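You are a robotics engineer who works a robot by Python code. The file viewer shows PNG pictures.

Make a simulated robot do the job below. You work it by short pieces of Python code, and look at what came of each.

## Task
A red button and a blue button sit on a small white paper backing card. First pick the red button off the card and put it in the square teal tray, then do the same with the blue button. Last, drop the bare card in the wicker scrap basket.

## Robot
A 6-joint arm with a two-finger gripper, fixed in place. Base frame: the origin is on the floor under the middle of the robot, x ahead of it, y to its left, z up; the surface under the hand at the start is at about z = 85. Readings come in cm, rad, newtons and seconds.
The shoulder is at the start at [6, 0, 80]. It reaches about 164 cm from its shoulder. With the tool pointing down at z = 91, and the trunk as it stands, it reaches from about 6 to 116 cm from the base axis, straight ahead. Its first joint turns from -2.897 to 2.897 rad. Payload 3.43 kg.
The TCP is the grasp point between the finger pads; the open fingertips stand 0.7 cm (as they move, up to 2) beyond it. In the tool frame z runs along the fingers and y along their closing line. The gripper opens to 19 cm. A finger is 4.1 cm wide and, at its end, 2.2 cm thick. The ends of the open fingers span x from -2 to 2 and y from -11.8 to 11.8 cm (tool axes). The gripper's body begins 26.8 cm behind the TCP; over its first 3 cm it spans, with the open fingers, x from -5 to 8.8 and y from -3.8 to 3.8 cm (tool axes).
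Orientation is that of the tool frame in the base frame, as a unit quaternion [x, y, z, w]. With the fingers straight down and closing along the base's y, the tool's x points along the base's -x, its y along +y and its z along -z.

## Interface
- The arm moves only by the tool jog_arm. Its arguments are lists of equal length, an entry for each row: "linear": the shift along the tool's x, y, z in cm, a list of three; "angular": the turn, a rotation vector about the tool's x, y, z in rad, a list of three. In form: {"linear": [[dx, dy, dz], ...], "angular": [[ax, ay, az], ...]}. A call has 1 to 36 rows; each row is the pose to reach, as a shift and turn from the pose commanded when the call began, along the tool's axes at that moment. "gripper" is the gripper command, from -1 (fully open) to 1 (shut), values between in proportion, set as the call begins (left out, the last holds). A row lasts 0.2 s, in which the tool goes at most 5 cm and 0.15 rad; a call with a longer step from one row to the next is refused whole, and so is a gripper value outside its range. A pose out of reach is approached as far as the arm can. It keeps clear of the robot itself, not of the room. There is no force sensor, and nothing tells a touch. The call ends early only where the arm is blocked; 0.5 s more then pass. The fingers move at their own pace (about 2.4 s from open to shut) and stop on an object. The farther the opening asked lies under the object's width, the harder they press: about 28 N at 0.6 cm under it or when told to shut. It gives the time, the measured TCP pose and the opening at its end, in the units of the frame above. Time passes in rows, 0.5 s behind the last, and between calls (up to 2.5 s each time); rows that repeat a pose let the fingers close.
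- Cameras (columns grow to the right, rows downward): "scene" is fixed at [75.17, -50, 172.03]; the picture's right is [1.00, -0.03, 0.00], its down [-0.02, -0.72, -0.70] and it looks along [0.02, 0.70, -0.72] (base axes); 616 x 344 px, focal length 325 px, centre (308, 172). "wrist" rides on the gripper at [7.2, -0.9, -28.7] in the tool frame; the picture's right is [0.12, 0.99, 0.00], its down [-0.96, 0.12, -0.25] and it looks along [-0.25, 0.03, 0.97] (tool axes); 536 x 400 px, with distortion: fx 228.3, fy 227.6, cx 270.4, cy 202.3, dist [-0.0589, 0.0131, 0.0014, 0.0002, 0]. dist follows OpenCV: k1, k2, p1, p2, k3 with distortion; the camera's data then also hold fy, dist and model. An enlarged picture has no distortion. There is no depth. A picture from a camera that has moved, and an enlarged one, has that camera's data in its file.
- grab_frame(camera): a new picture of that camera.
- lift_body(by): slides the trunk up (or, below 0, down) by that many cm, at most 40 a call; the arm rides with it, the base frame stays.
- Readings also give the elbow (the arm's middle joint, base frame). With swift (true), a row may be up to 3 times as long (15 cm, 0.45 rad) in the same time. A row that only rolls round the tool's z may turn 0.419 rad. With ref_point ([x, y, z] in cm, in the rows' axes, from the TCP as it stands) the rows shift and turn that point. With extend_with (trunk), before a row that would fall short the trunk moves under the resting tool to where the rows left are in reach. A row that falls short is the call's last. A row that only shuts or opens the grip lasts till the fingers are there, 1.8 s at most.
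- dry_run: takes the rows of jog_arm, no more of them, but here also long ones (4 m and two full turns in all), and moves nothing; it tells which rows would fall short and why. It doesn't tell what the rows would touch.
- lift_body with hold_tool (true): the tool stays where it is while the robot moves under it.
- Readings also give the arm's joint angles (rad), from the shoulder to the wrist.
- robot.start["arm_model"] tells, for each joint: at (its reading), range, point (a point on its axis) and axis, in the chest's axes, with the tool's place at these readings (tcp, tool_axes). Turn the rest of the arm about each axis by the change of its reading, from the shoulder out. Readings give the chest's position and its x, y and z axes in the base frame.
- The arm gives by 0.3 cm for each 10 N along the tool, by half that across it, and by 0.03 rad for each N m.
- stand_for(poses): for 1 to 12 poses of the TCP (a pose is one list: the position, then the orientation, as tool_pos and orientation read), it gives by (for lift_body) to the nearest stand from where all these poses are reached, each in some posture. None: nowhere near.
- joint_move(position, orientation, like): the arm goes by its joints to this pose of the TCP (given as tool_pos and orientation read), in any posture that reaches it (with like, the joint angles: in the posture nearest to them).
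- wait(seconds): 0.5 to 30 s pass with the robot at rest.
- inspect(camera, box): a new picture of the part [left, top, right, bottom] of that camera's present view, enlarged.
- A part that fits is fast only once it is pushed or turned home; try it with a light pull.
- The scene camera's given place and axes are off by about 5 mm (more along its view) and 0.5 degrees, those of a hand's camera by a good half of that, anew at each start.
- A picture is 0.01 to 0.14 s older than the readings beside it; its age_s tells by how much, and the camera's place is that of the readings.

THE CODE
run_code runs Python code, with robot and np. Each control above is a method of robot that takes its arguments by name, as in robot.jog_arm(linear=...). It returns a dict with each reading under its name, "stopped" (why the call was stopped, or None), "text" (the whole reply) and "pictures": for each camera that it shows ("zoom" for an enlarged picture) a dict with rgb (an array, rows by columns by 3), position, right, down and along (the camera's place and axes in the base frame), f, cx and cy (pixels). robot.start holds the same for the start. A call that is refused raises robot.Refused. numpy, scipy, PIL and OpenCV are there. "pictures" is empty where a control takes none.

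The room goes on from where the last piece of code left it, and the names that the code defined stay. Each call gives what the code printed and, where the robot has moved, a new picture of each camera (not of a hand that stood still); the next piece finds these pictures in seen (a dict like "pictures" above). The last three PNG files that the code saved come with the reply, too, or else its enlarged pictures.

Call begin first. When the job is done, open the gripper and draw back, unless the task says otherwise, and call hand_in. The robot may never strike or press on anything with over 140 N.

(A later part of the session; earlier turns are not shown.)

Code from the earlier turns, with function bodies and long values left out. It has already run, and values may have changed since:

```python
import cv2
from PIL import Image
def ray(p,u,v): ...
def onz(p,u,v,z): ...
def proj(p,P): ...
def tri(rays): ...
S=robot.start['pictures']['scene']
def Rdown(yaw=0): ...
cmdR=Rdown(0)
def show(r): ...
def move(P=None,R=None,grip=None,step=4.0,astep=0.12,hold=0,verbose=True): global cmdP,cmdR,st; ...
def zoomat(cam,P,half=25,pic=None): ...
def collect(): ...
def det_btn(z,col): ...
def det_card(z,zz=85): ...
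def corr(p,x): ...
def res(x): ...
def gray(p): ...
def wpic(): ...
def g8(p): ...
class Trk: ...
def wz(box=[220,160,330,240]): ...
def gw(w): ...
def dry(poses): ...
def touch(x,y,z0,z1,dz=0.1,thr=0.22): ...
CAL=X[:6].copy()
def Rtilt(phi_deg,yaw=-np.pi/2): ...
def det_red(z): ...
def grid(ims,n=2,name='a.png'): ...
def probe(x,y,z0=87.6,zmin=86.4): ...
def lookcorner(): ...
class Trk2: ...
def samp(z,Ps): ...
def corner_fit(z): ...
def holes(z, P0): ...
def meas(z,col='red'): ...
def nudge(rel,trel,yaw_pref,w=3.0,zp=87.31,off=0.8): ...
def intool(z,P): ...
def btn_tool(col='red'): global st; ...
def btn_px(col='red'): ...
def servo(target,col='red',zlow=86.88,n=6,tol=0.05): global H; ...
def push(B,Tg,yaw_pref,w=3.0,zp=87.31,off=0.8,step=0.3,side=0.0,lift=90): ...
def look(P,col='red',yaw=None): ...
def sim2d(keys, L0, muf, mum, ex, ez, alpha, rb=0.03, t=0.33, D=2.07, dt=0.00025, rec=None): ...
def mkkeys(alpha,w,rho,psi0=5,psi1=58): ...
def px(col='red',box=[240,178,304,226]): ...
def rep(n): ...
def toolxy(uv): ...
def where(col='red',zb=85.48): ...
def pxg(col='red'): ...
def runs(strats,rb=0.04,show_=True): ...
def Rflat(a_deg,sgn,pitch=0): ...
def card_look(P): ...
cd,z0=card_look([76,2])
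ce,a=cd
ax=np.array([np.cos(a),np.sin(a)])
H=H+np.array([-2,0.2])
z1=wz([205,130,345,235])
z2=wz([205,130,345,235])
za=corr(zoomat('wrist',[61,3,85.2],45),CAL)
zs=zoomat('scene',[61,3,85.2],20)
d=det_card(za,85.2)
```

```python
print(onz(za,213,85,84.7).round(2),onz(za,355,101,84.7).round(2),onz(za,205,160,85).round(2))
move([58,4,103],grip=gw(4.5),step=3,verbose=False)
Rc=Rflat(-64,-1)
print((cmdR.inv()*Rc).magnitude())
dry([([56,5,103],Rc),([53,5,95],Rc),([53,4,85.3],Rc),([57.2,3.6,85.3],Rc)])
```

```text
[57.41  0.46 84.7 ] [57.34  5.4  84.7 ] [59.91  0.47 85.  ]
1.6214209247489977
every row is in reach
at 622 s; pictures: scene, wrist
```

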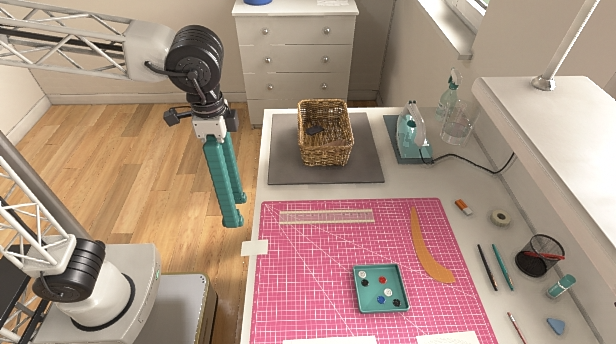

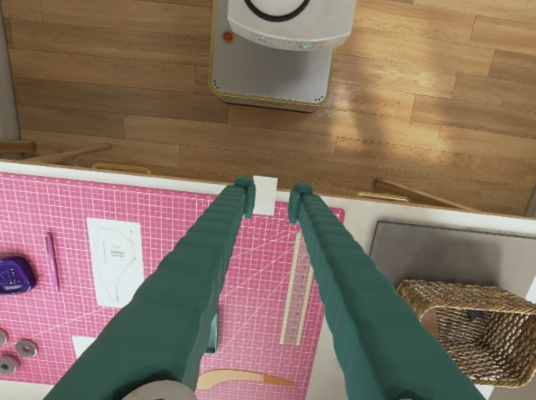

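```python
move([56,5,103],Rc,astep=0.07,hold=1)
move([52.5,4.5,96],step=2,hold=1)
move([52.5,4.0,85.2],step=1.5,hold=3)
grid([wz([190,140,360,267]),zoomat('scene',[56,4,85.2],32)])
```

```text
{'stopped': None, 'clock': 627.2, 'tool_pos': [56.04, 5.16, 102.88], 'orientation': [0.159, -0.688, 0.69, -0.159], 'gripper_width': 4.44, 'joint angles': [-0.927, 0.297, 0.0, 2.37, -1.145, 1.784, 1.141]}
{'stopped': None, 'clock': 628.5, 'tool_pos': [52.4, 4.46, 95.95], 'orientation': [0.16, -0.686, 0.691, -0.161], 'gripper_width': 4.44, 'joint angles': [-0.976, 0.393, 0.0, 2.468, -1.07, 1.716, 1.325]}
{'stopped': None, 'clock': 630.8, 'tool_pos': [52.42, 4.19, 85.26], 'orientation': [0.159, -0.688, 0.69, -0.16], 'gripper_width': 4.44, 'joint angles': [-0.97, 0.588, 0.0, 2.512, -1.052, 1.593, 1.536]}
at 631 s; pictures: scene, wrist, a.png
```

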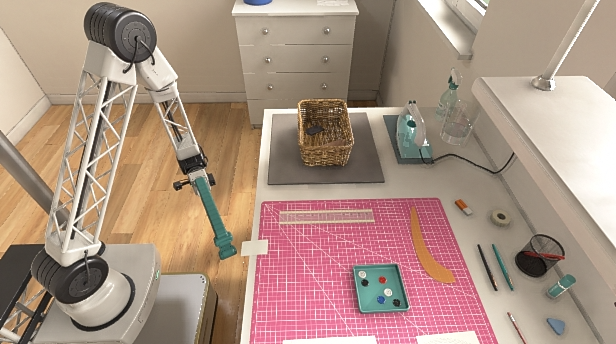

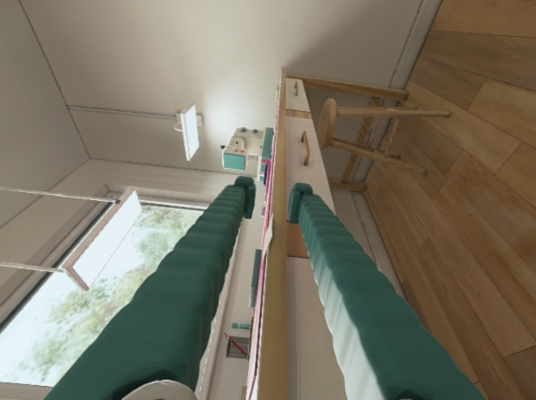

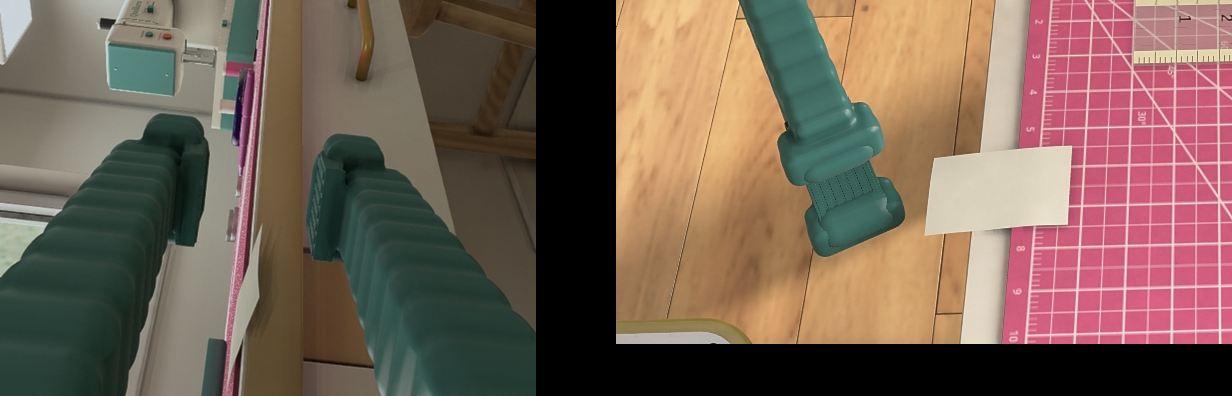

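```python
move([56.0,3.6,85.2],step=0.6,hold=1,verbose=False)
move([57.0,3.6,85.2],step=0.25,hold=2)
grid([wz([190,140,360,267]),zoomat('scene',[58,4,85.2],24)])
```

```text
{'stopped': None, 'clock': 633.7, 'tool_pos': [57.06, 3.7, 85.22], 'orientation': [0.158, -0.689, 0.689, -0.16], 'gripper_width': 4.44, 'joint angles': [-0.895, 0.595, 0.0, 2.464, -1.129, 1.607, 1.497]}
at 634 s; pictures: scene, wrist, a.png
```

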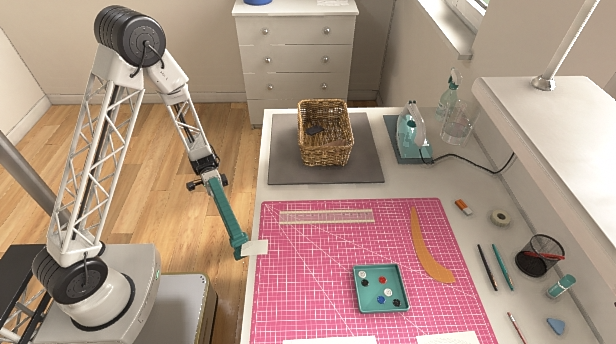

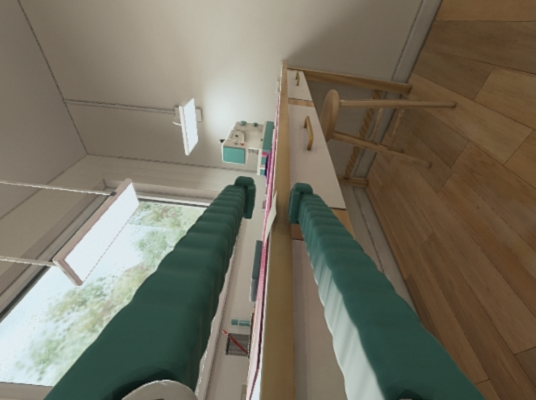

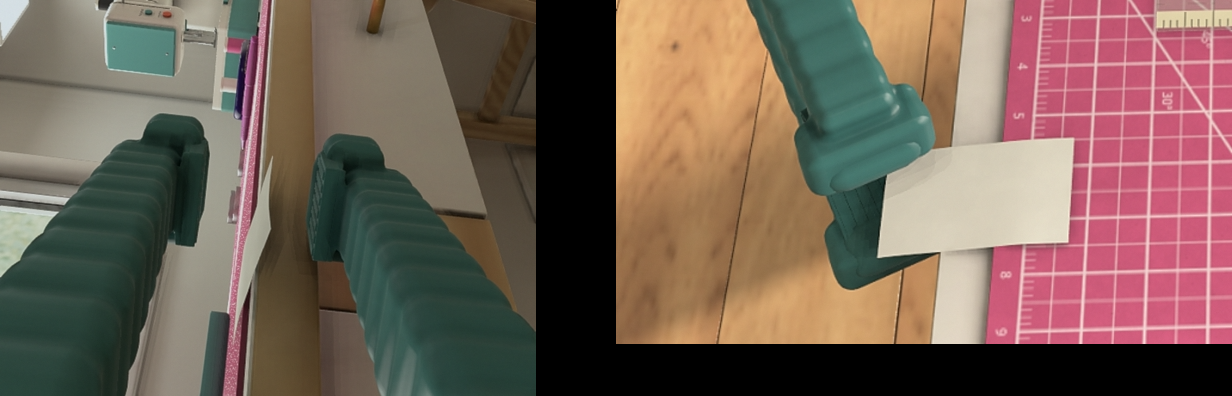

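```python
move([57.15,3.6,85.15],hold=1,verbose=False)
move(grip=gw(1.3),hold=2)
ims=[wz([230,165,320,232])]
move(grip=1.0,hold=2)
ims.append(wz([230,165,320,232]))
move([57.15,3.6,87.5],step=0.3,hold=2)
ims.append(wz([215,155,335,245]));ims.append(zoomat('scene',[59,4,87],24))
grid(ims)
```

```text
{'stopped': None, 'clock': 635.9, 'tool_pos': [57.09, 3.67, 85.08], 'orientation': [0.158, -0.689, 0.689, -0.16], 'gripper_width': 1.24, 'joint angles': [-0.892, 0.599, 0.0, 2.464, -1.133, 1.606, 1.497]}
{'stopped': None, 'clock': 637.5, 'tool_pos': [57.13, 3.66, 85.04], 'orientation': [0.159, -0.689, 0.689, -0.158], 'gripper_width': 0.09, 'joint angles': [-0.892, 0.599, 0.0, 2.463, -1.133, 1.607, 1.497]}
{'stopped': None, 'clock': 639.7, 'tool_pos': [57.13, 3.82, 87.36], 'orientation': [0.158, -0.688, 0.69, -0.159], 'gripper_width': 0.2, 'joint angles': [-0.894, 0.555, 0.0, 2.459, -1.134, 1.627, 1.454]}
at 640 s; pictures: scene, wrist, a.png
```

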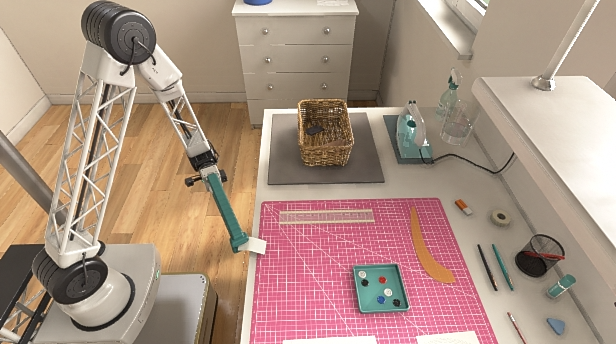

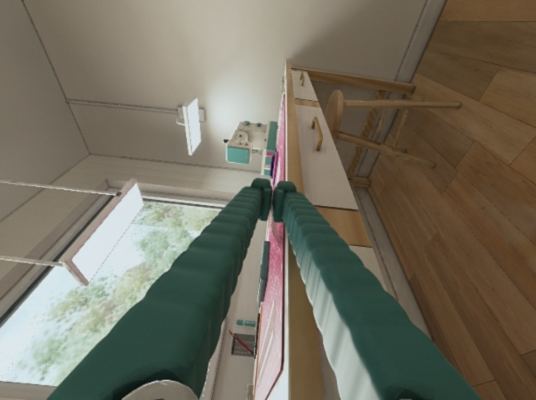

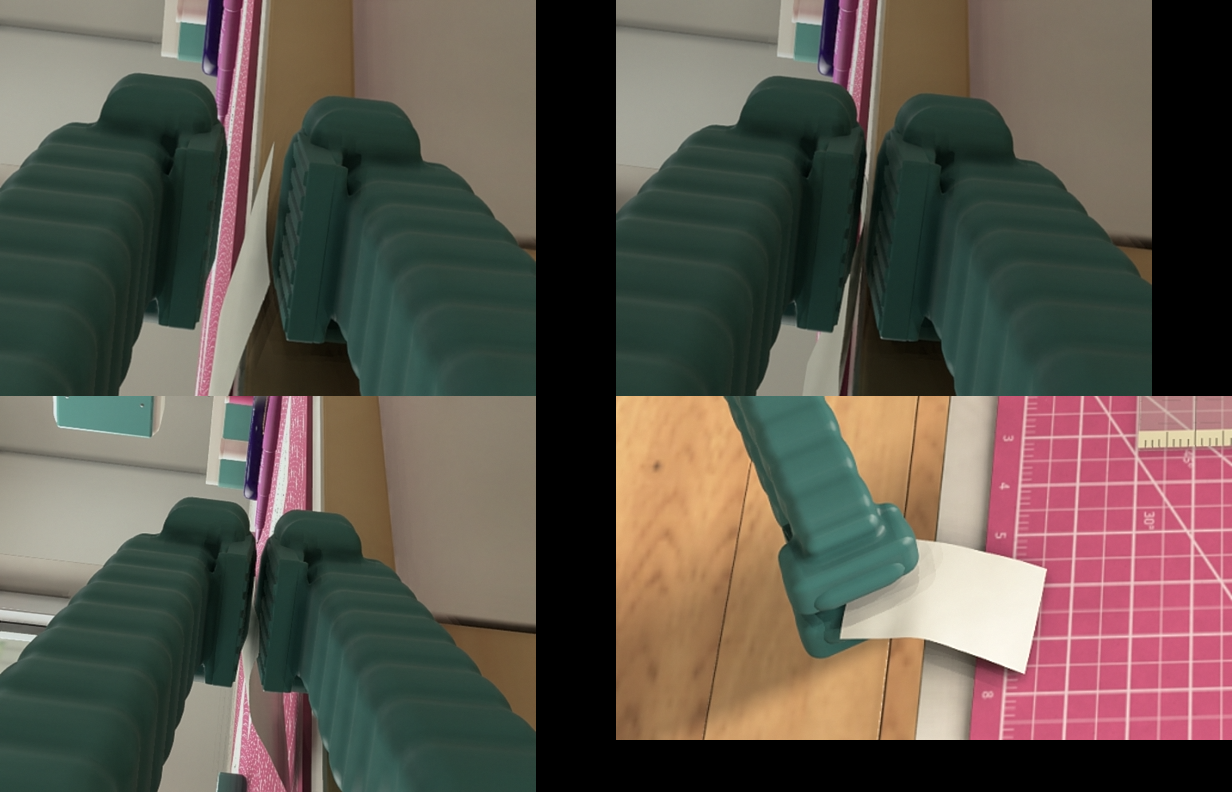

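```python
move([57.15,3.6,91],step=0.8,verbose=False)
move([62,3.6,97],step=1.2,hold=1)
ims=[zoomat('scene',[64,3.6,96],26)]
move([68,3.6,106],step=1.5,verbose=False)
move([72,4,108],Rdown(0),astep=0.06,hold=2)
ims.append(zoomat('scene',[74,4,106],30))
grid(ims)
```

```text
{'stopped': None, 'clock': 645.8, 'tool_pos': [62.09, 3.84, 96.96], 'orientation': [0.159, -0.688, 0.69, -0.159], 'gripper_width': 0.08, 'joint angles': [-0.826, 0.412, 0.0, 2.354, -1.223, 1.705, 1.218]}
{'stopped': None, 'clock': 654.4, 'tool_pos': [71.99, 4.02, 107.97], 'orientation': [0.002, 1.0, -0.001, 0.0], 'gripper_width': 0.19, 'joint angles': [-0.063, 0.14, 0.0, 1.522, -0.002, 1.478, 0.066]}
at 654 s; pictures: scene, wrist, a.png
```

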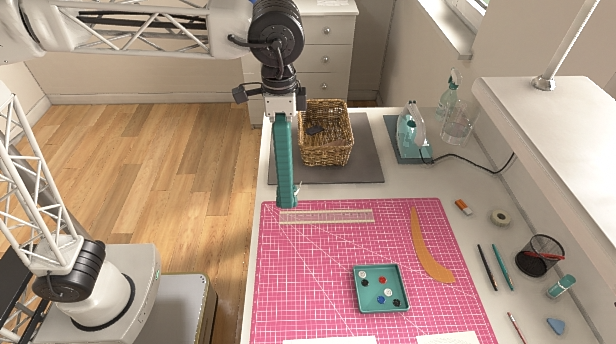

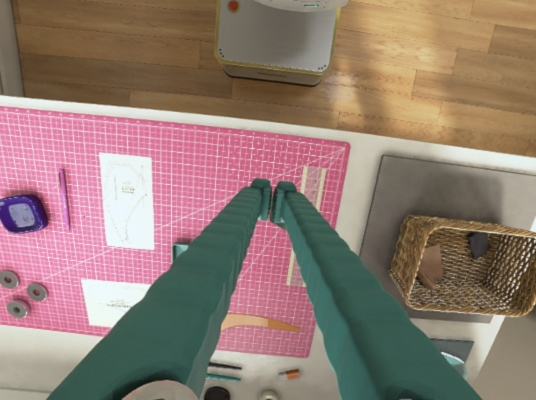

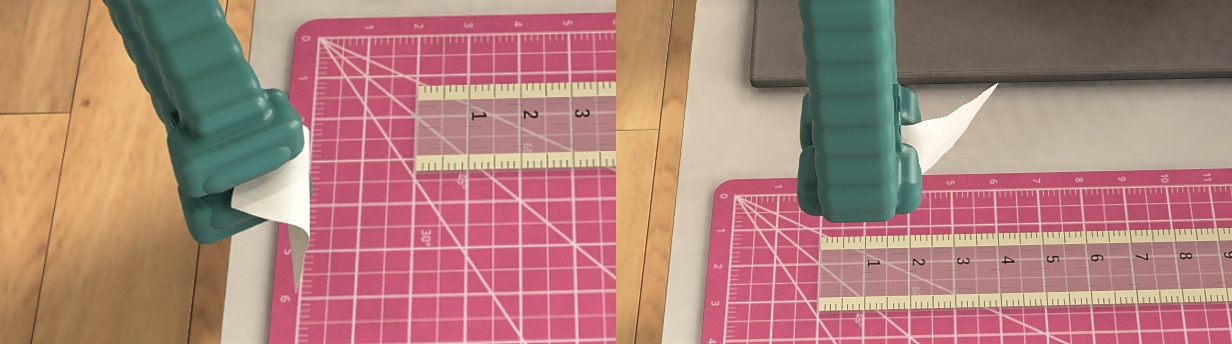

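```python
move([78,24,110],step=2,hold=3)
wp=corr(wpic(),CAL)
zs=robot.inspect(camera='scene',box=[270,90,400,170])['pictures']['zoom']
zw=corr(robot.inspect(camera='wrist',box=[300,150,500,300])['pictures']['zoom'],CAL)
grid([zs,zw])
```

```text
{'stopped': None, 'clock': 660.0, 'tool_pos': [78.04, 24.3, 109.94], 'orientation': [-0.001, 1.0, 0.001, 0.0], 'gripper_width': 0.0, 'joint angles': [-0.323, 0.288, 0.0, 1.279, 0.002, 1.573, 0.321]}
at 660 s; pictures: scene, wrist, a.png
```

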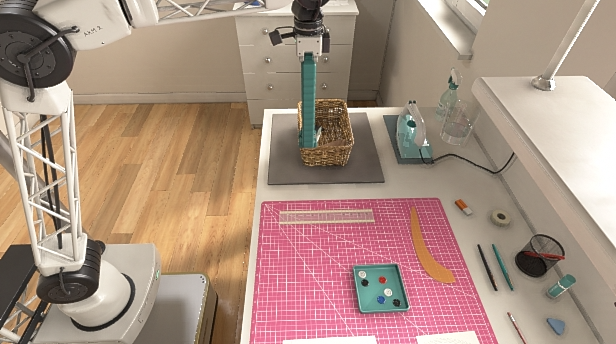

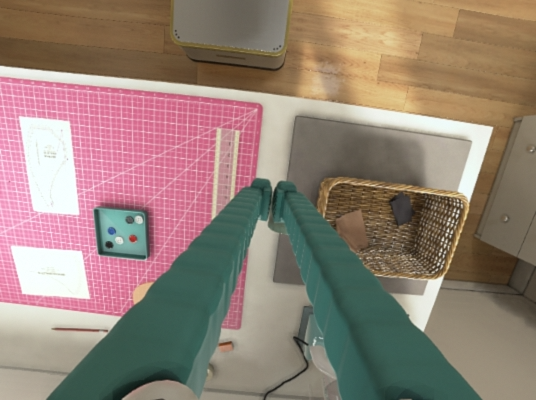

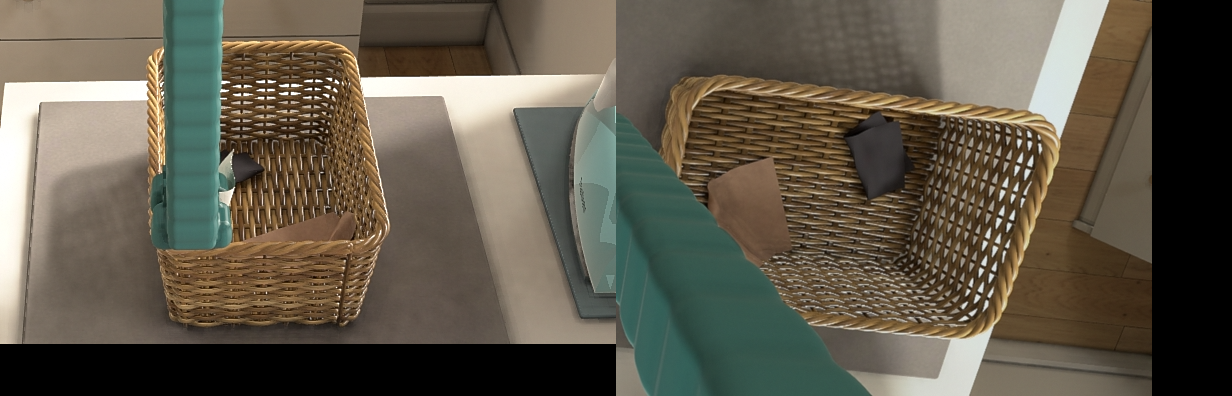

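```python
for n,a,b_ in [('far-left',(157,51),(1047-616,124)),('far-right',(345,50),(980-616,326))]:
    P,e=tri([ray(zs,*a),ray(zw,*b_)]);print(n,P.round(1),np.round(e,2))
zr=P[2]
print(onz(zw,682-616,88,zr).round(1),onz(zs,378,238,zr).round(1))
```

```text
far-left [75.1 60.7 98.4] [0.21 0.21]
far-right [92.8 62.6 97. ] [0.03 0.03]
[76.2 34.3 97. ] [92.6 35.5 97. ]
at 660 s; pictures: none, as the robot has not moved
```

```python
move([82.3,48,110],step=2,hold=1,verbose=False)
move([82.3,48,97],step=1.2,hold=3)
grid([zoomat('scene',[84,48,95],34),wz([170,120,380,277])])
```

```text
{'stopped': None, 'clock': 669.1, 'tool_pos': [82.36, 48.08, 96.99], 'orientation': [-0.001, 1.0, 0.001, 0.0], 'gripper_width': 0.04, 'joint angles': [-0.562, 0.508, 0.0, 1.176, 0.002, 1.456, 0.56]}
at 669 s; pictures: scene, wrist, a.png
```

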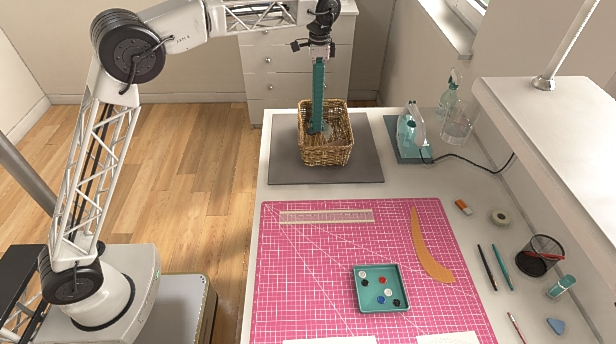

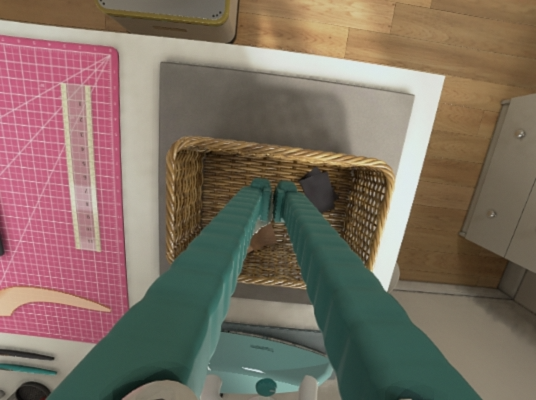

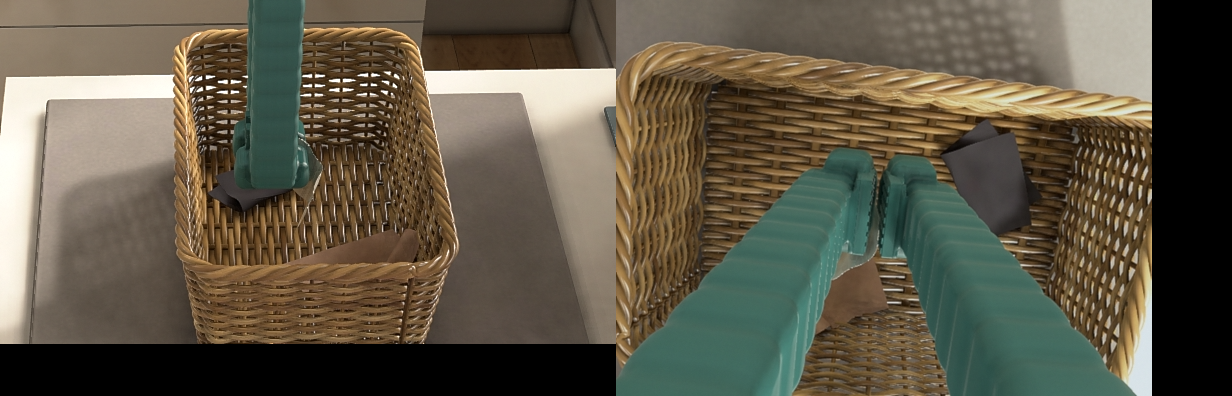

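```python
move([82.8,48.5,95.5],step=0.6,hold=1,verbose=False)
move(grip=gw(7),hold=4)
st=robot.wait(seconds=1)
grid([zoomat('scene',[84,48,95],34),wz([170,120,380,277])])
```

```text
{'stopped': None, 'clock': 675.1, 'tool_pos': [82.8, 48.54, 95.41], 'orientation': [-0.001, 1.0, 0.001, 0.0], 'gripper_width': 6.97, 'joint angles': [-0.564, 0.52, 0.0, 1.182, 0.002, 1.436, 0.562]}
at 676 s; pictures: scene, wrist, a.png
```

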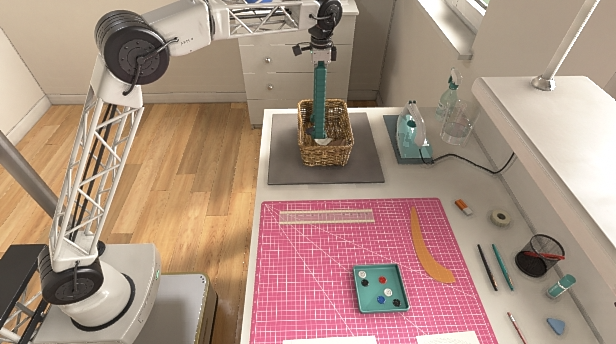

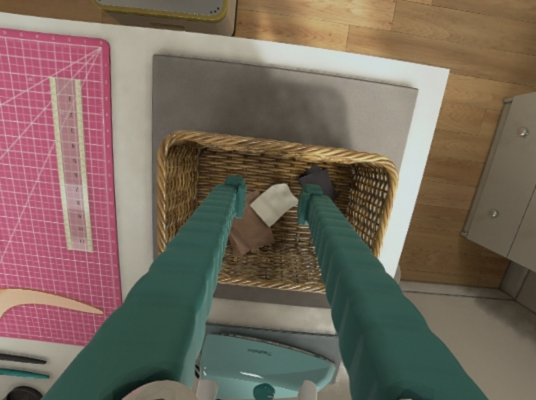

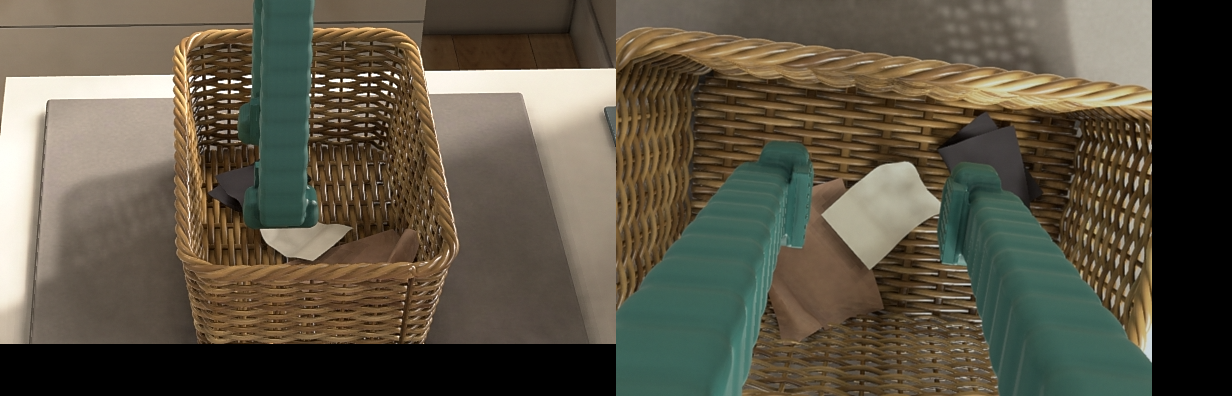

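```python
move([82.8,48.5,112],step=2,verbose=False)
move([72,1.6,121.5],grip=-1,step=3,hold=6)
S1=robot.grab_frame(camera='scene')['pictures']['scene']
a=np.hstack([S['rgb'][80:344,240:616],S1['rgb'][80:344,240:616]])
Image.fromarray(cv2.resize(a,None,fx=2,fy=2,interpolation=cv2.INTER_CUBIC)).save('a.png')
grid([zoomat('scene',[96,-11,86],32),zoomat('scene',[84,48,95],36)],2,'b.png')
```

```text
{'stopped': None, 'clock': 683.2, 'tool_pos': [71.9, 1.58, 121.47], 'orientation': [-0.002, 1.0, 0.001, -0.001], 'gripper_width': 18.98, 'joint angles': [-0.023, 0.168, 0.0, 1.22, 0.002, 1.754, 0.021]}
at 683 s; pictures: scene, wrist, a.png, b.png
```

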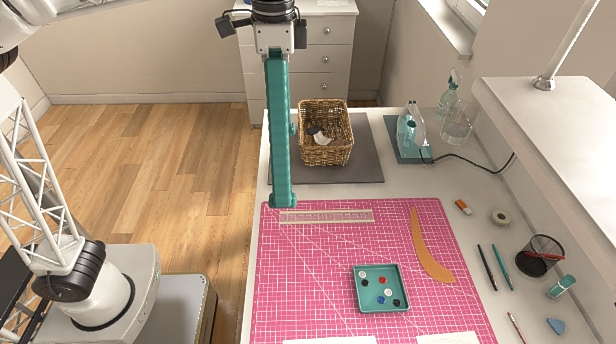

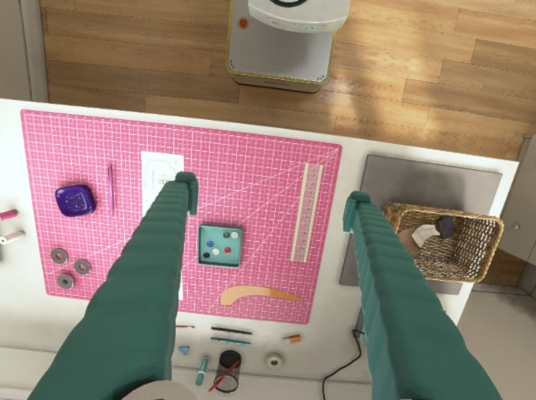

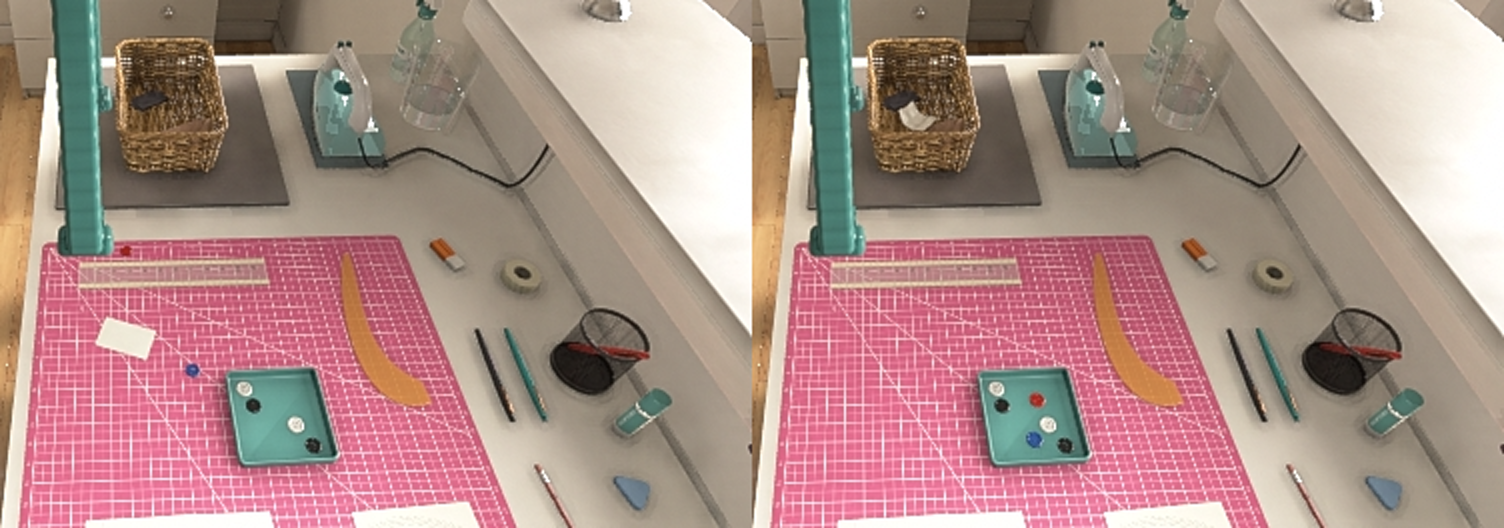

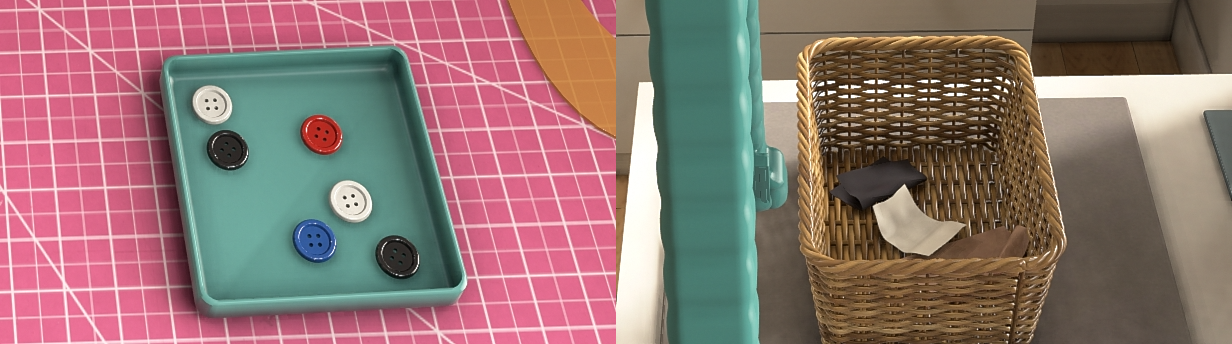

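Request:
hand_in()

```text
Handed in.
```

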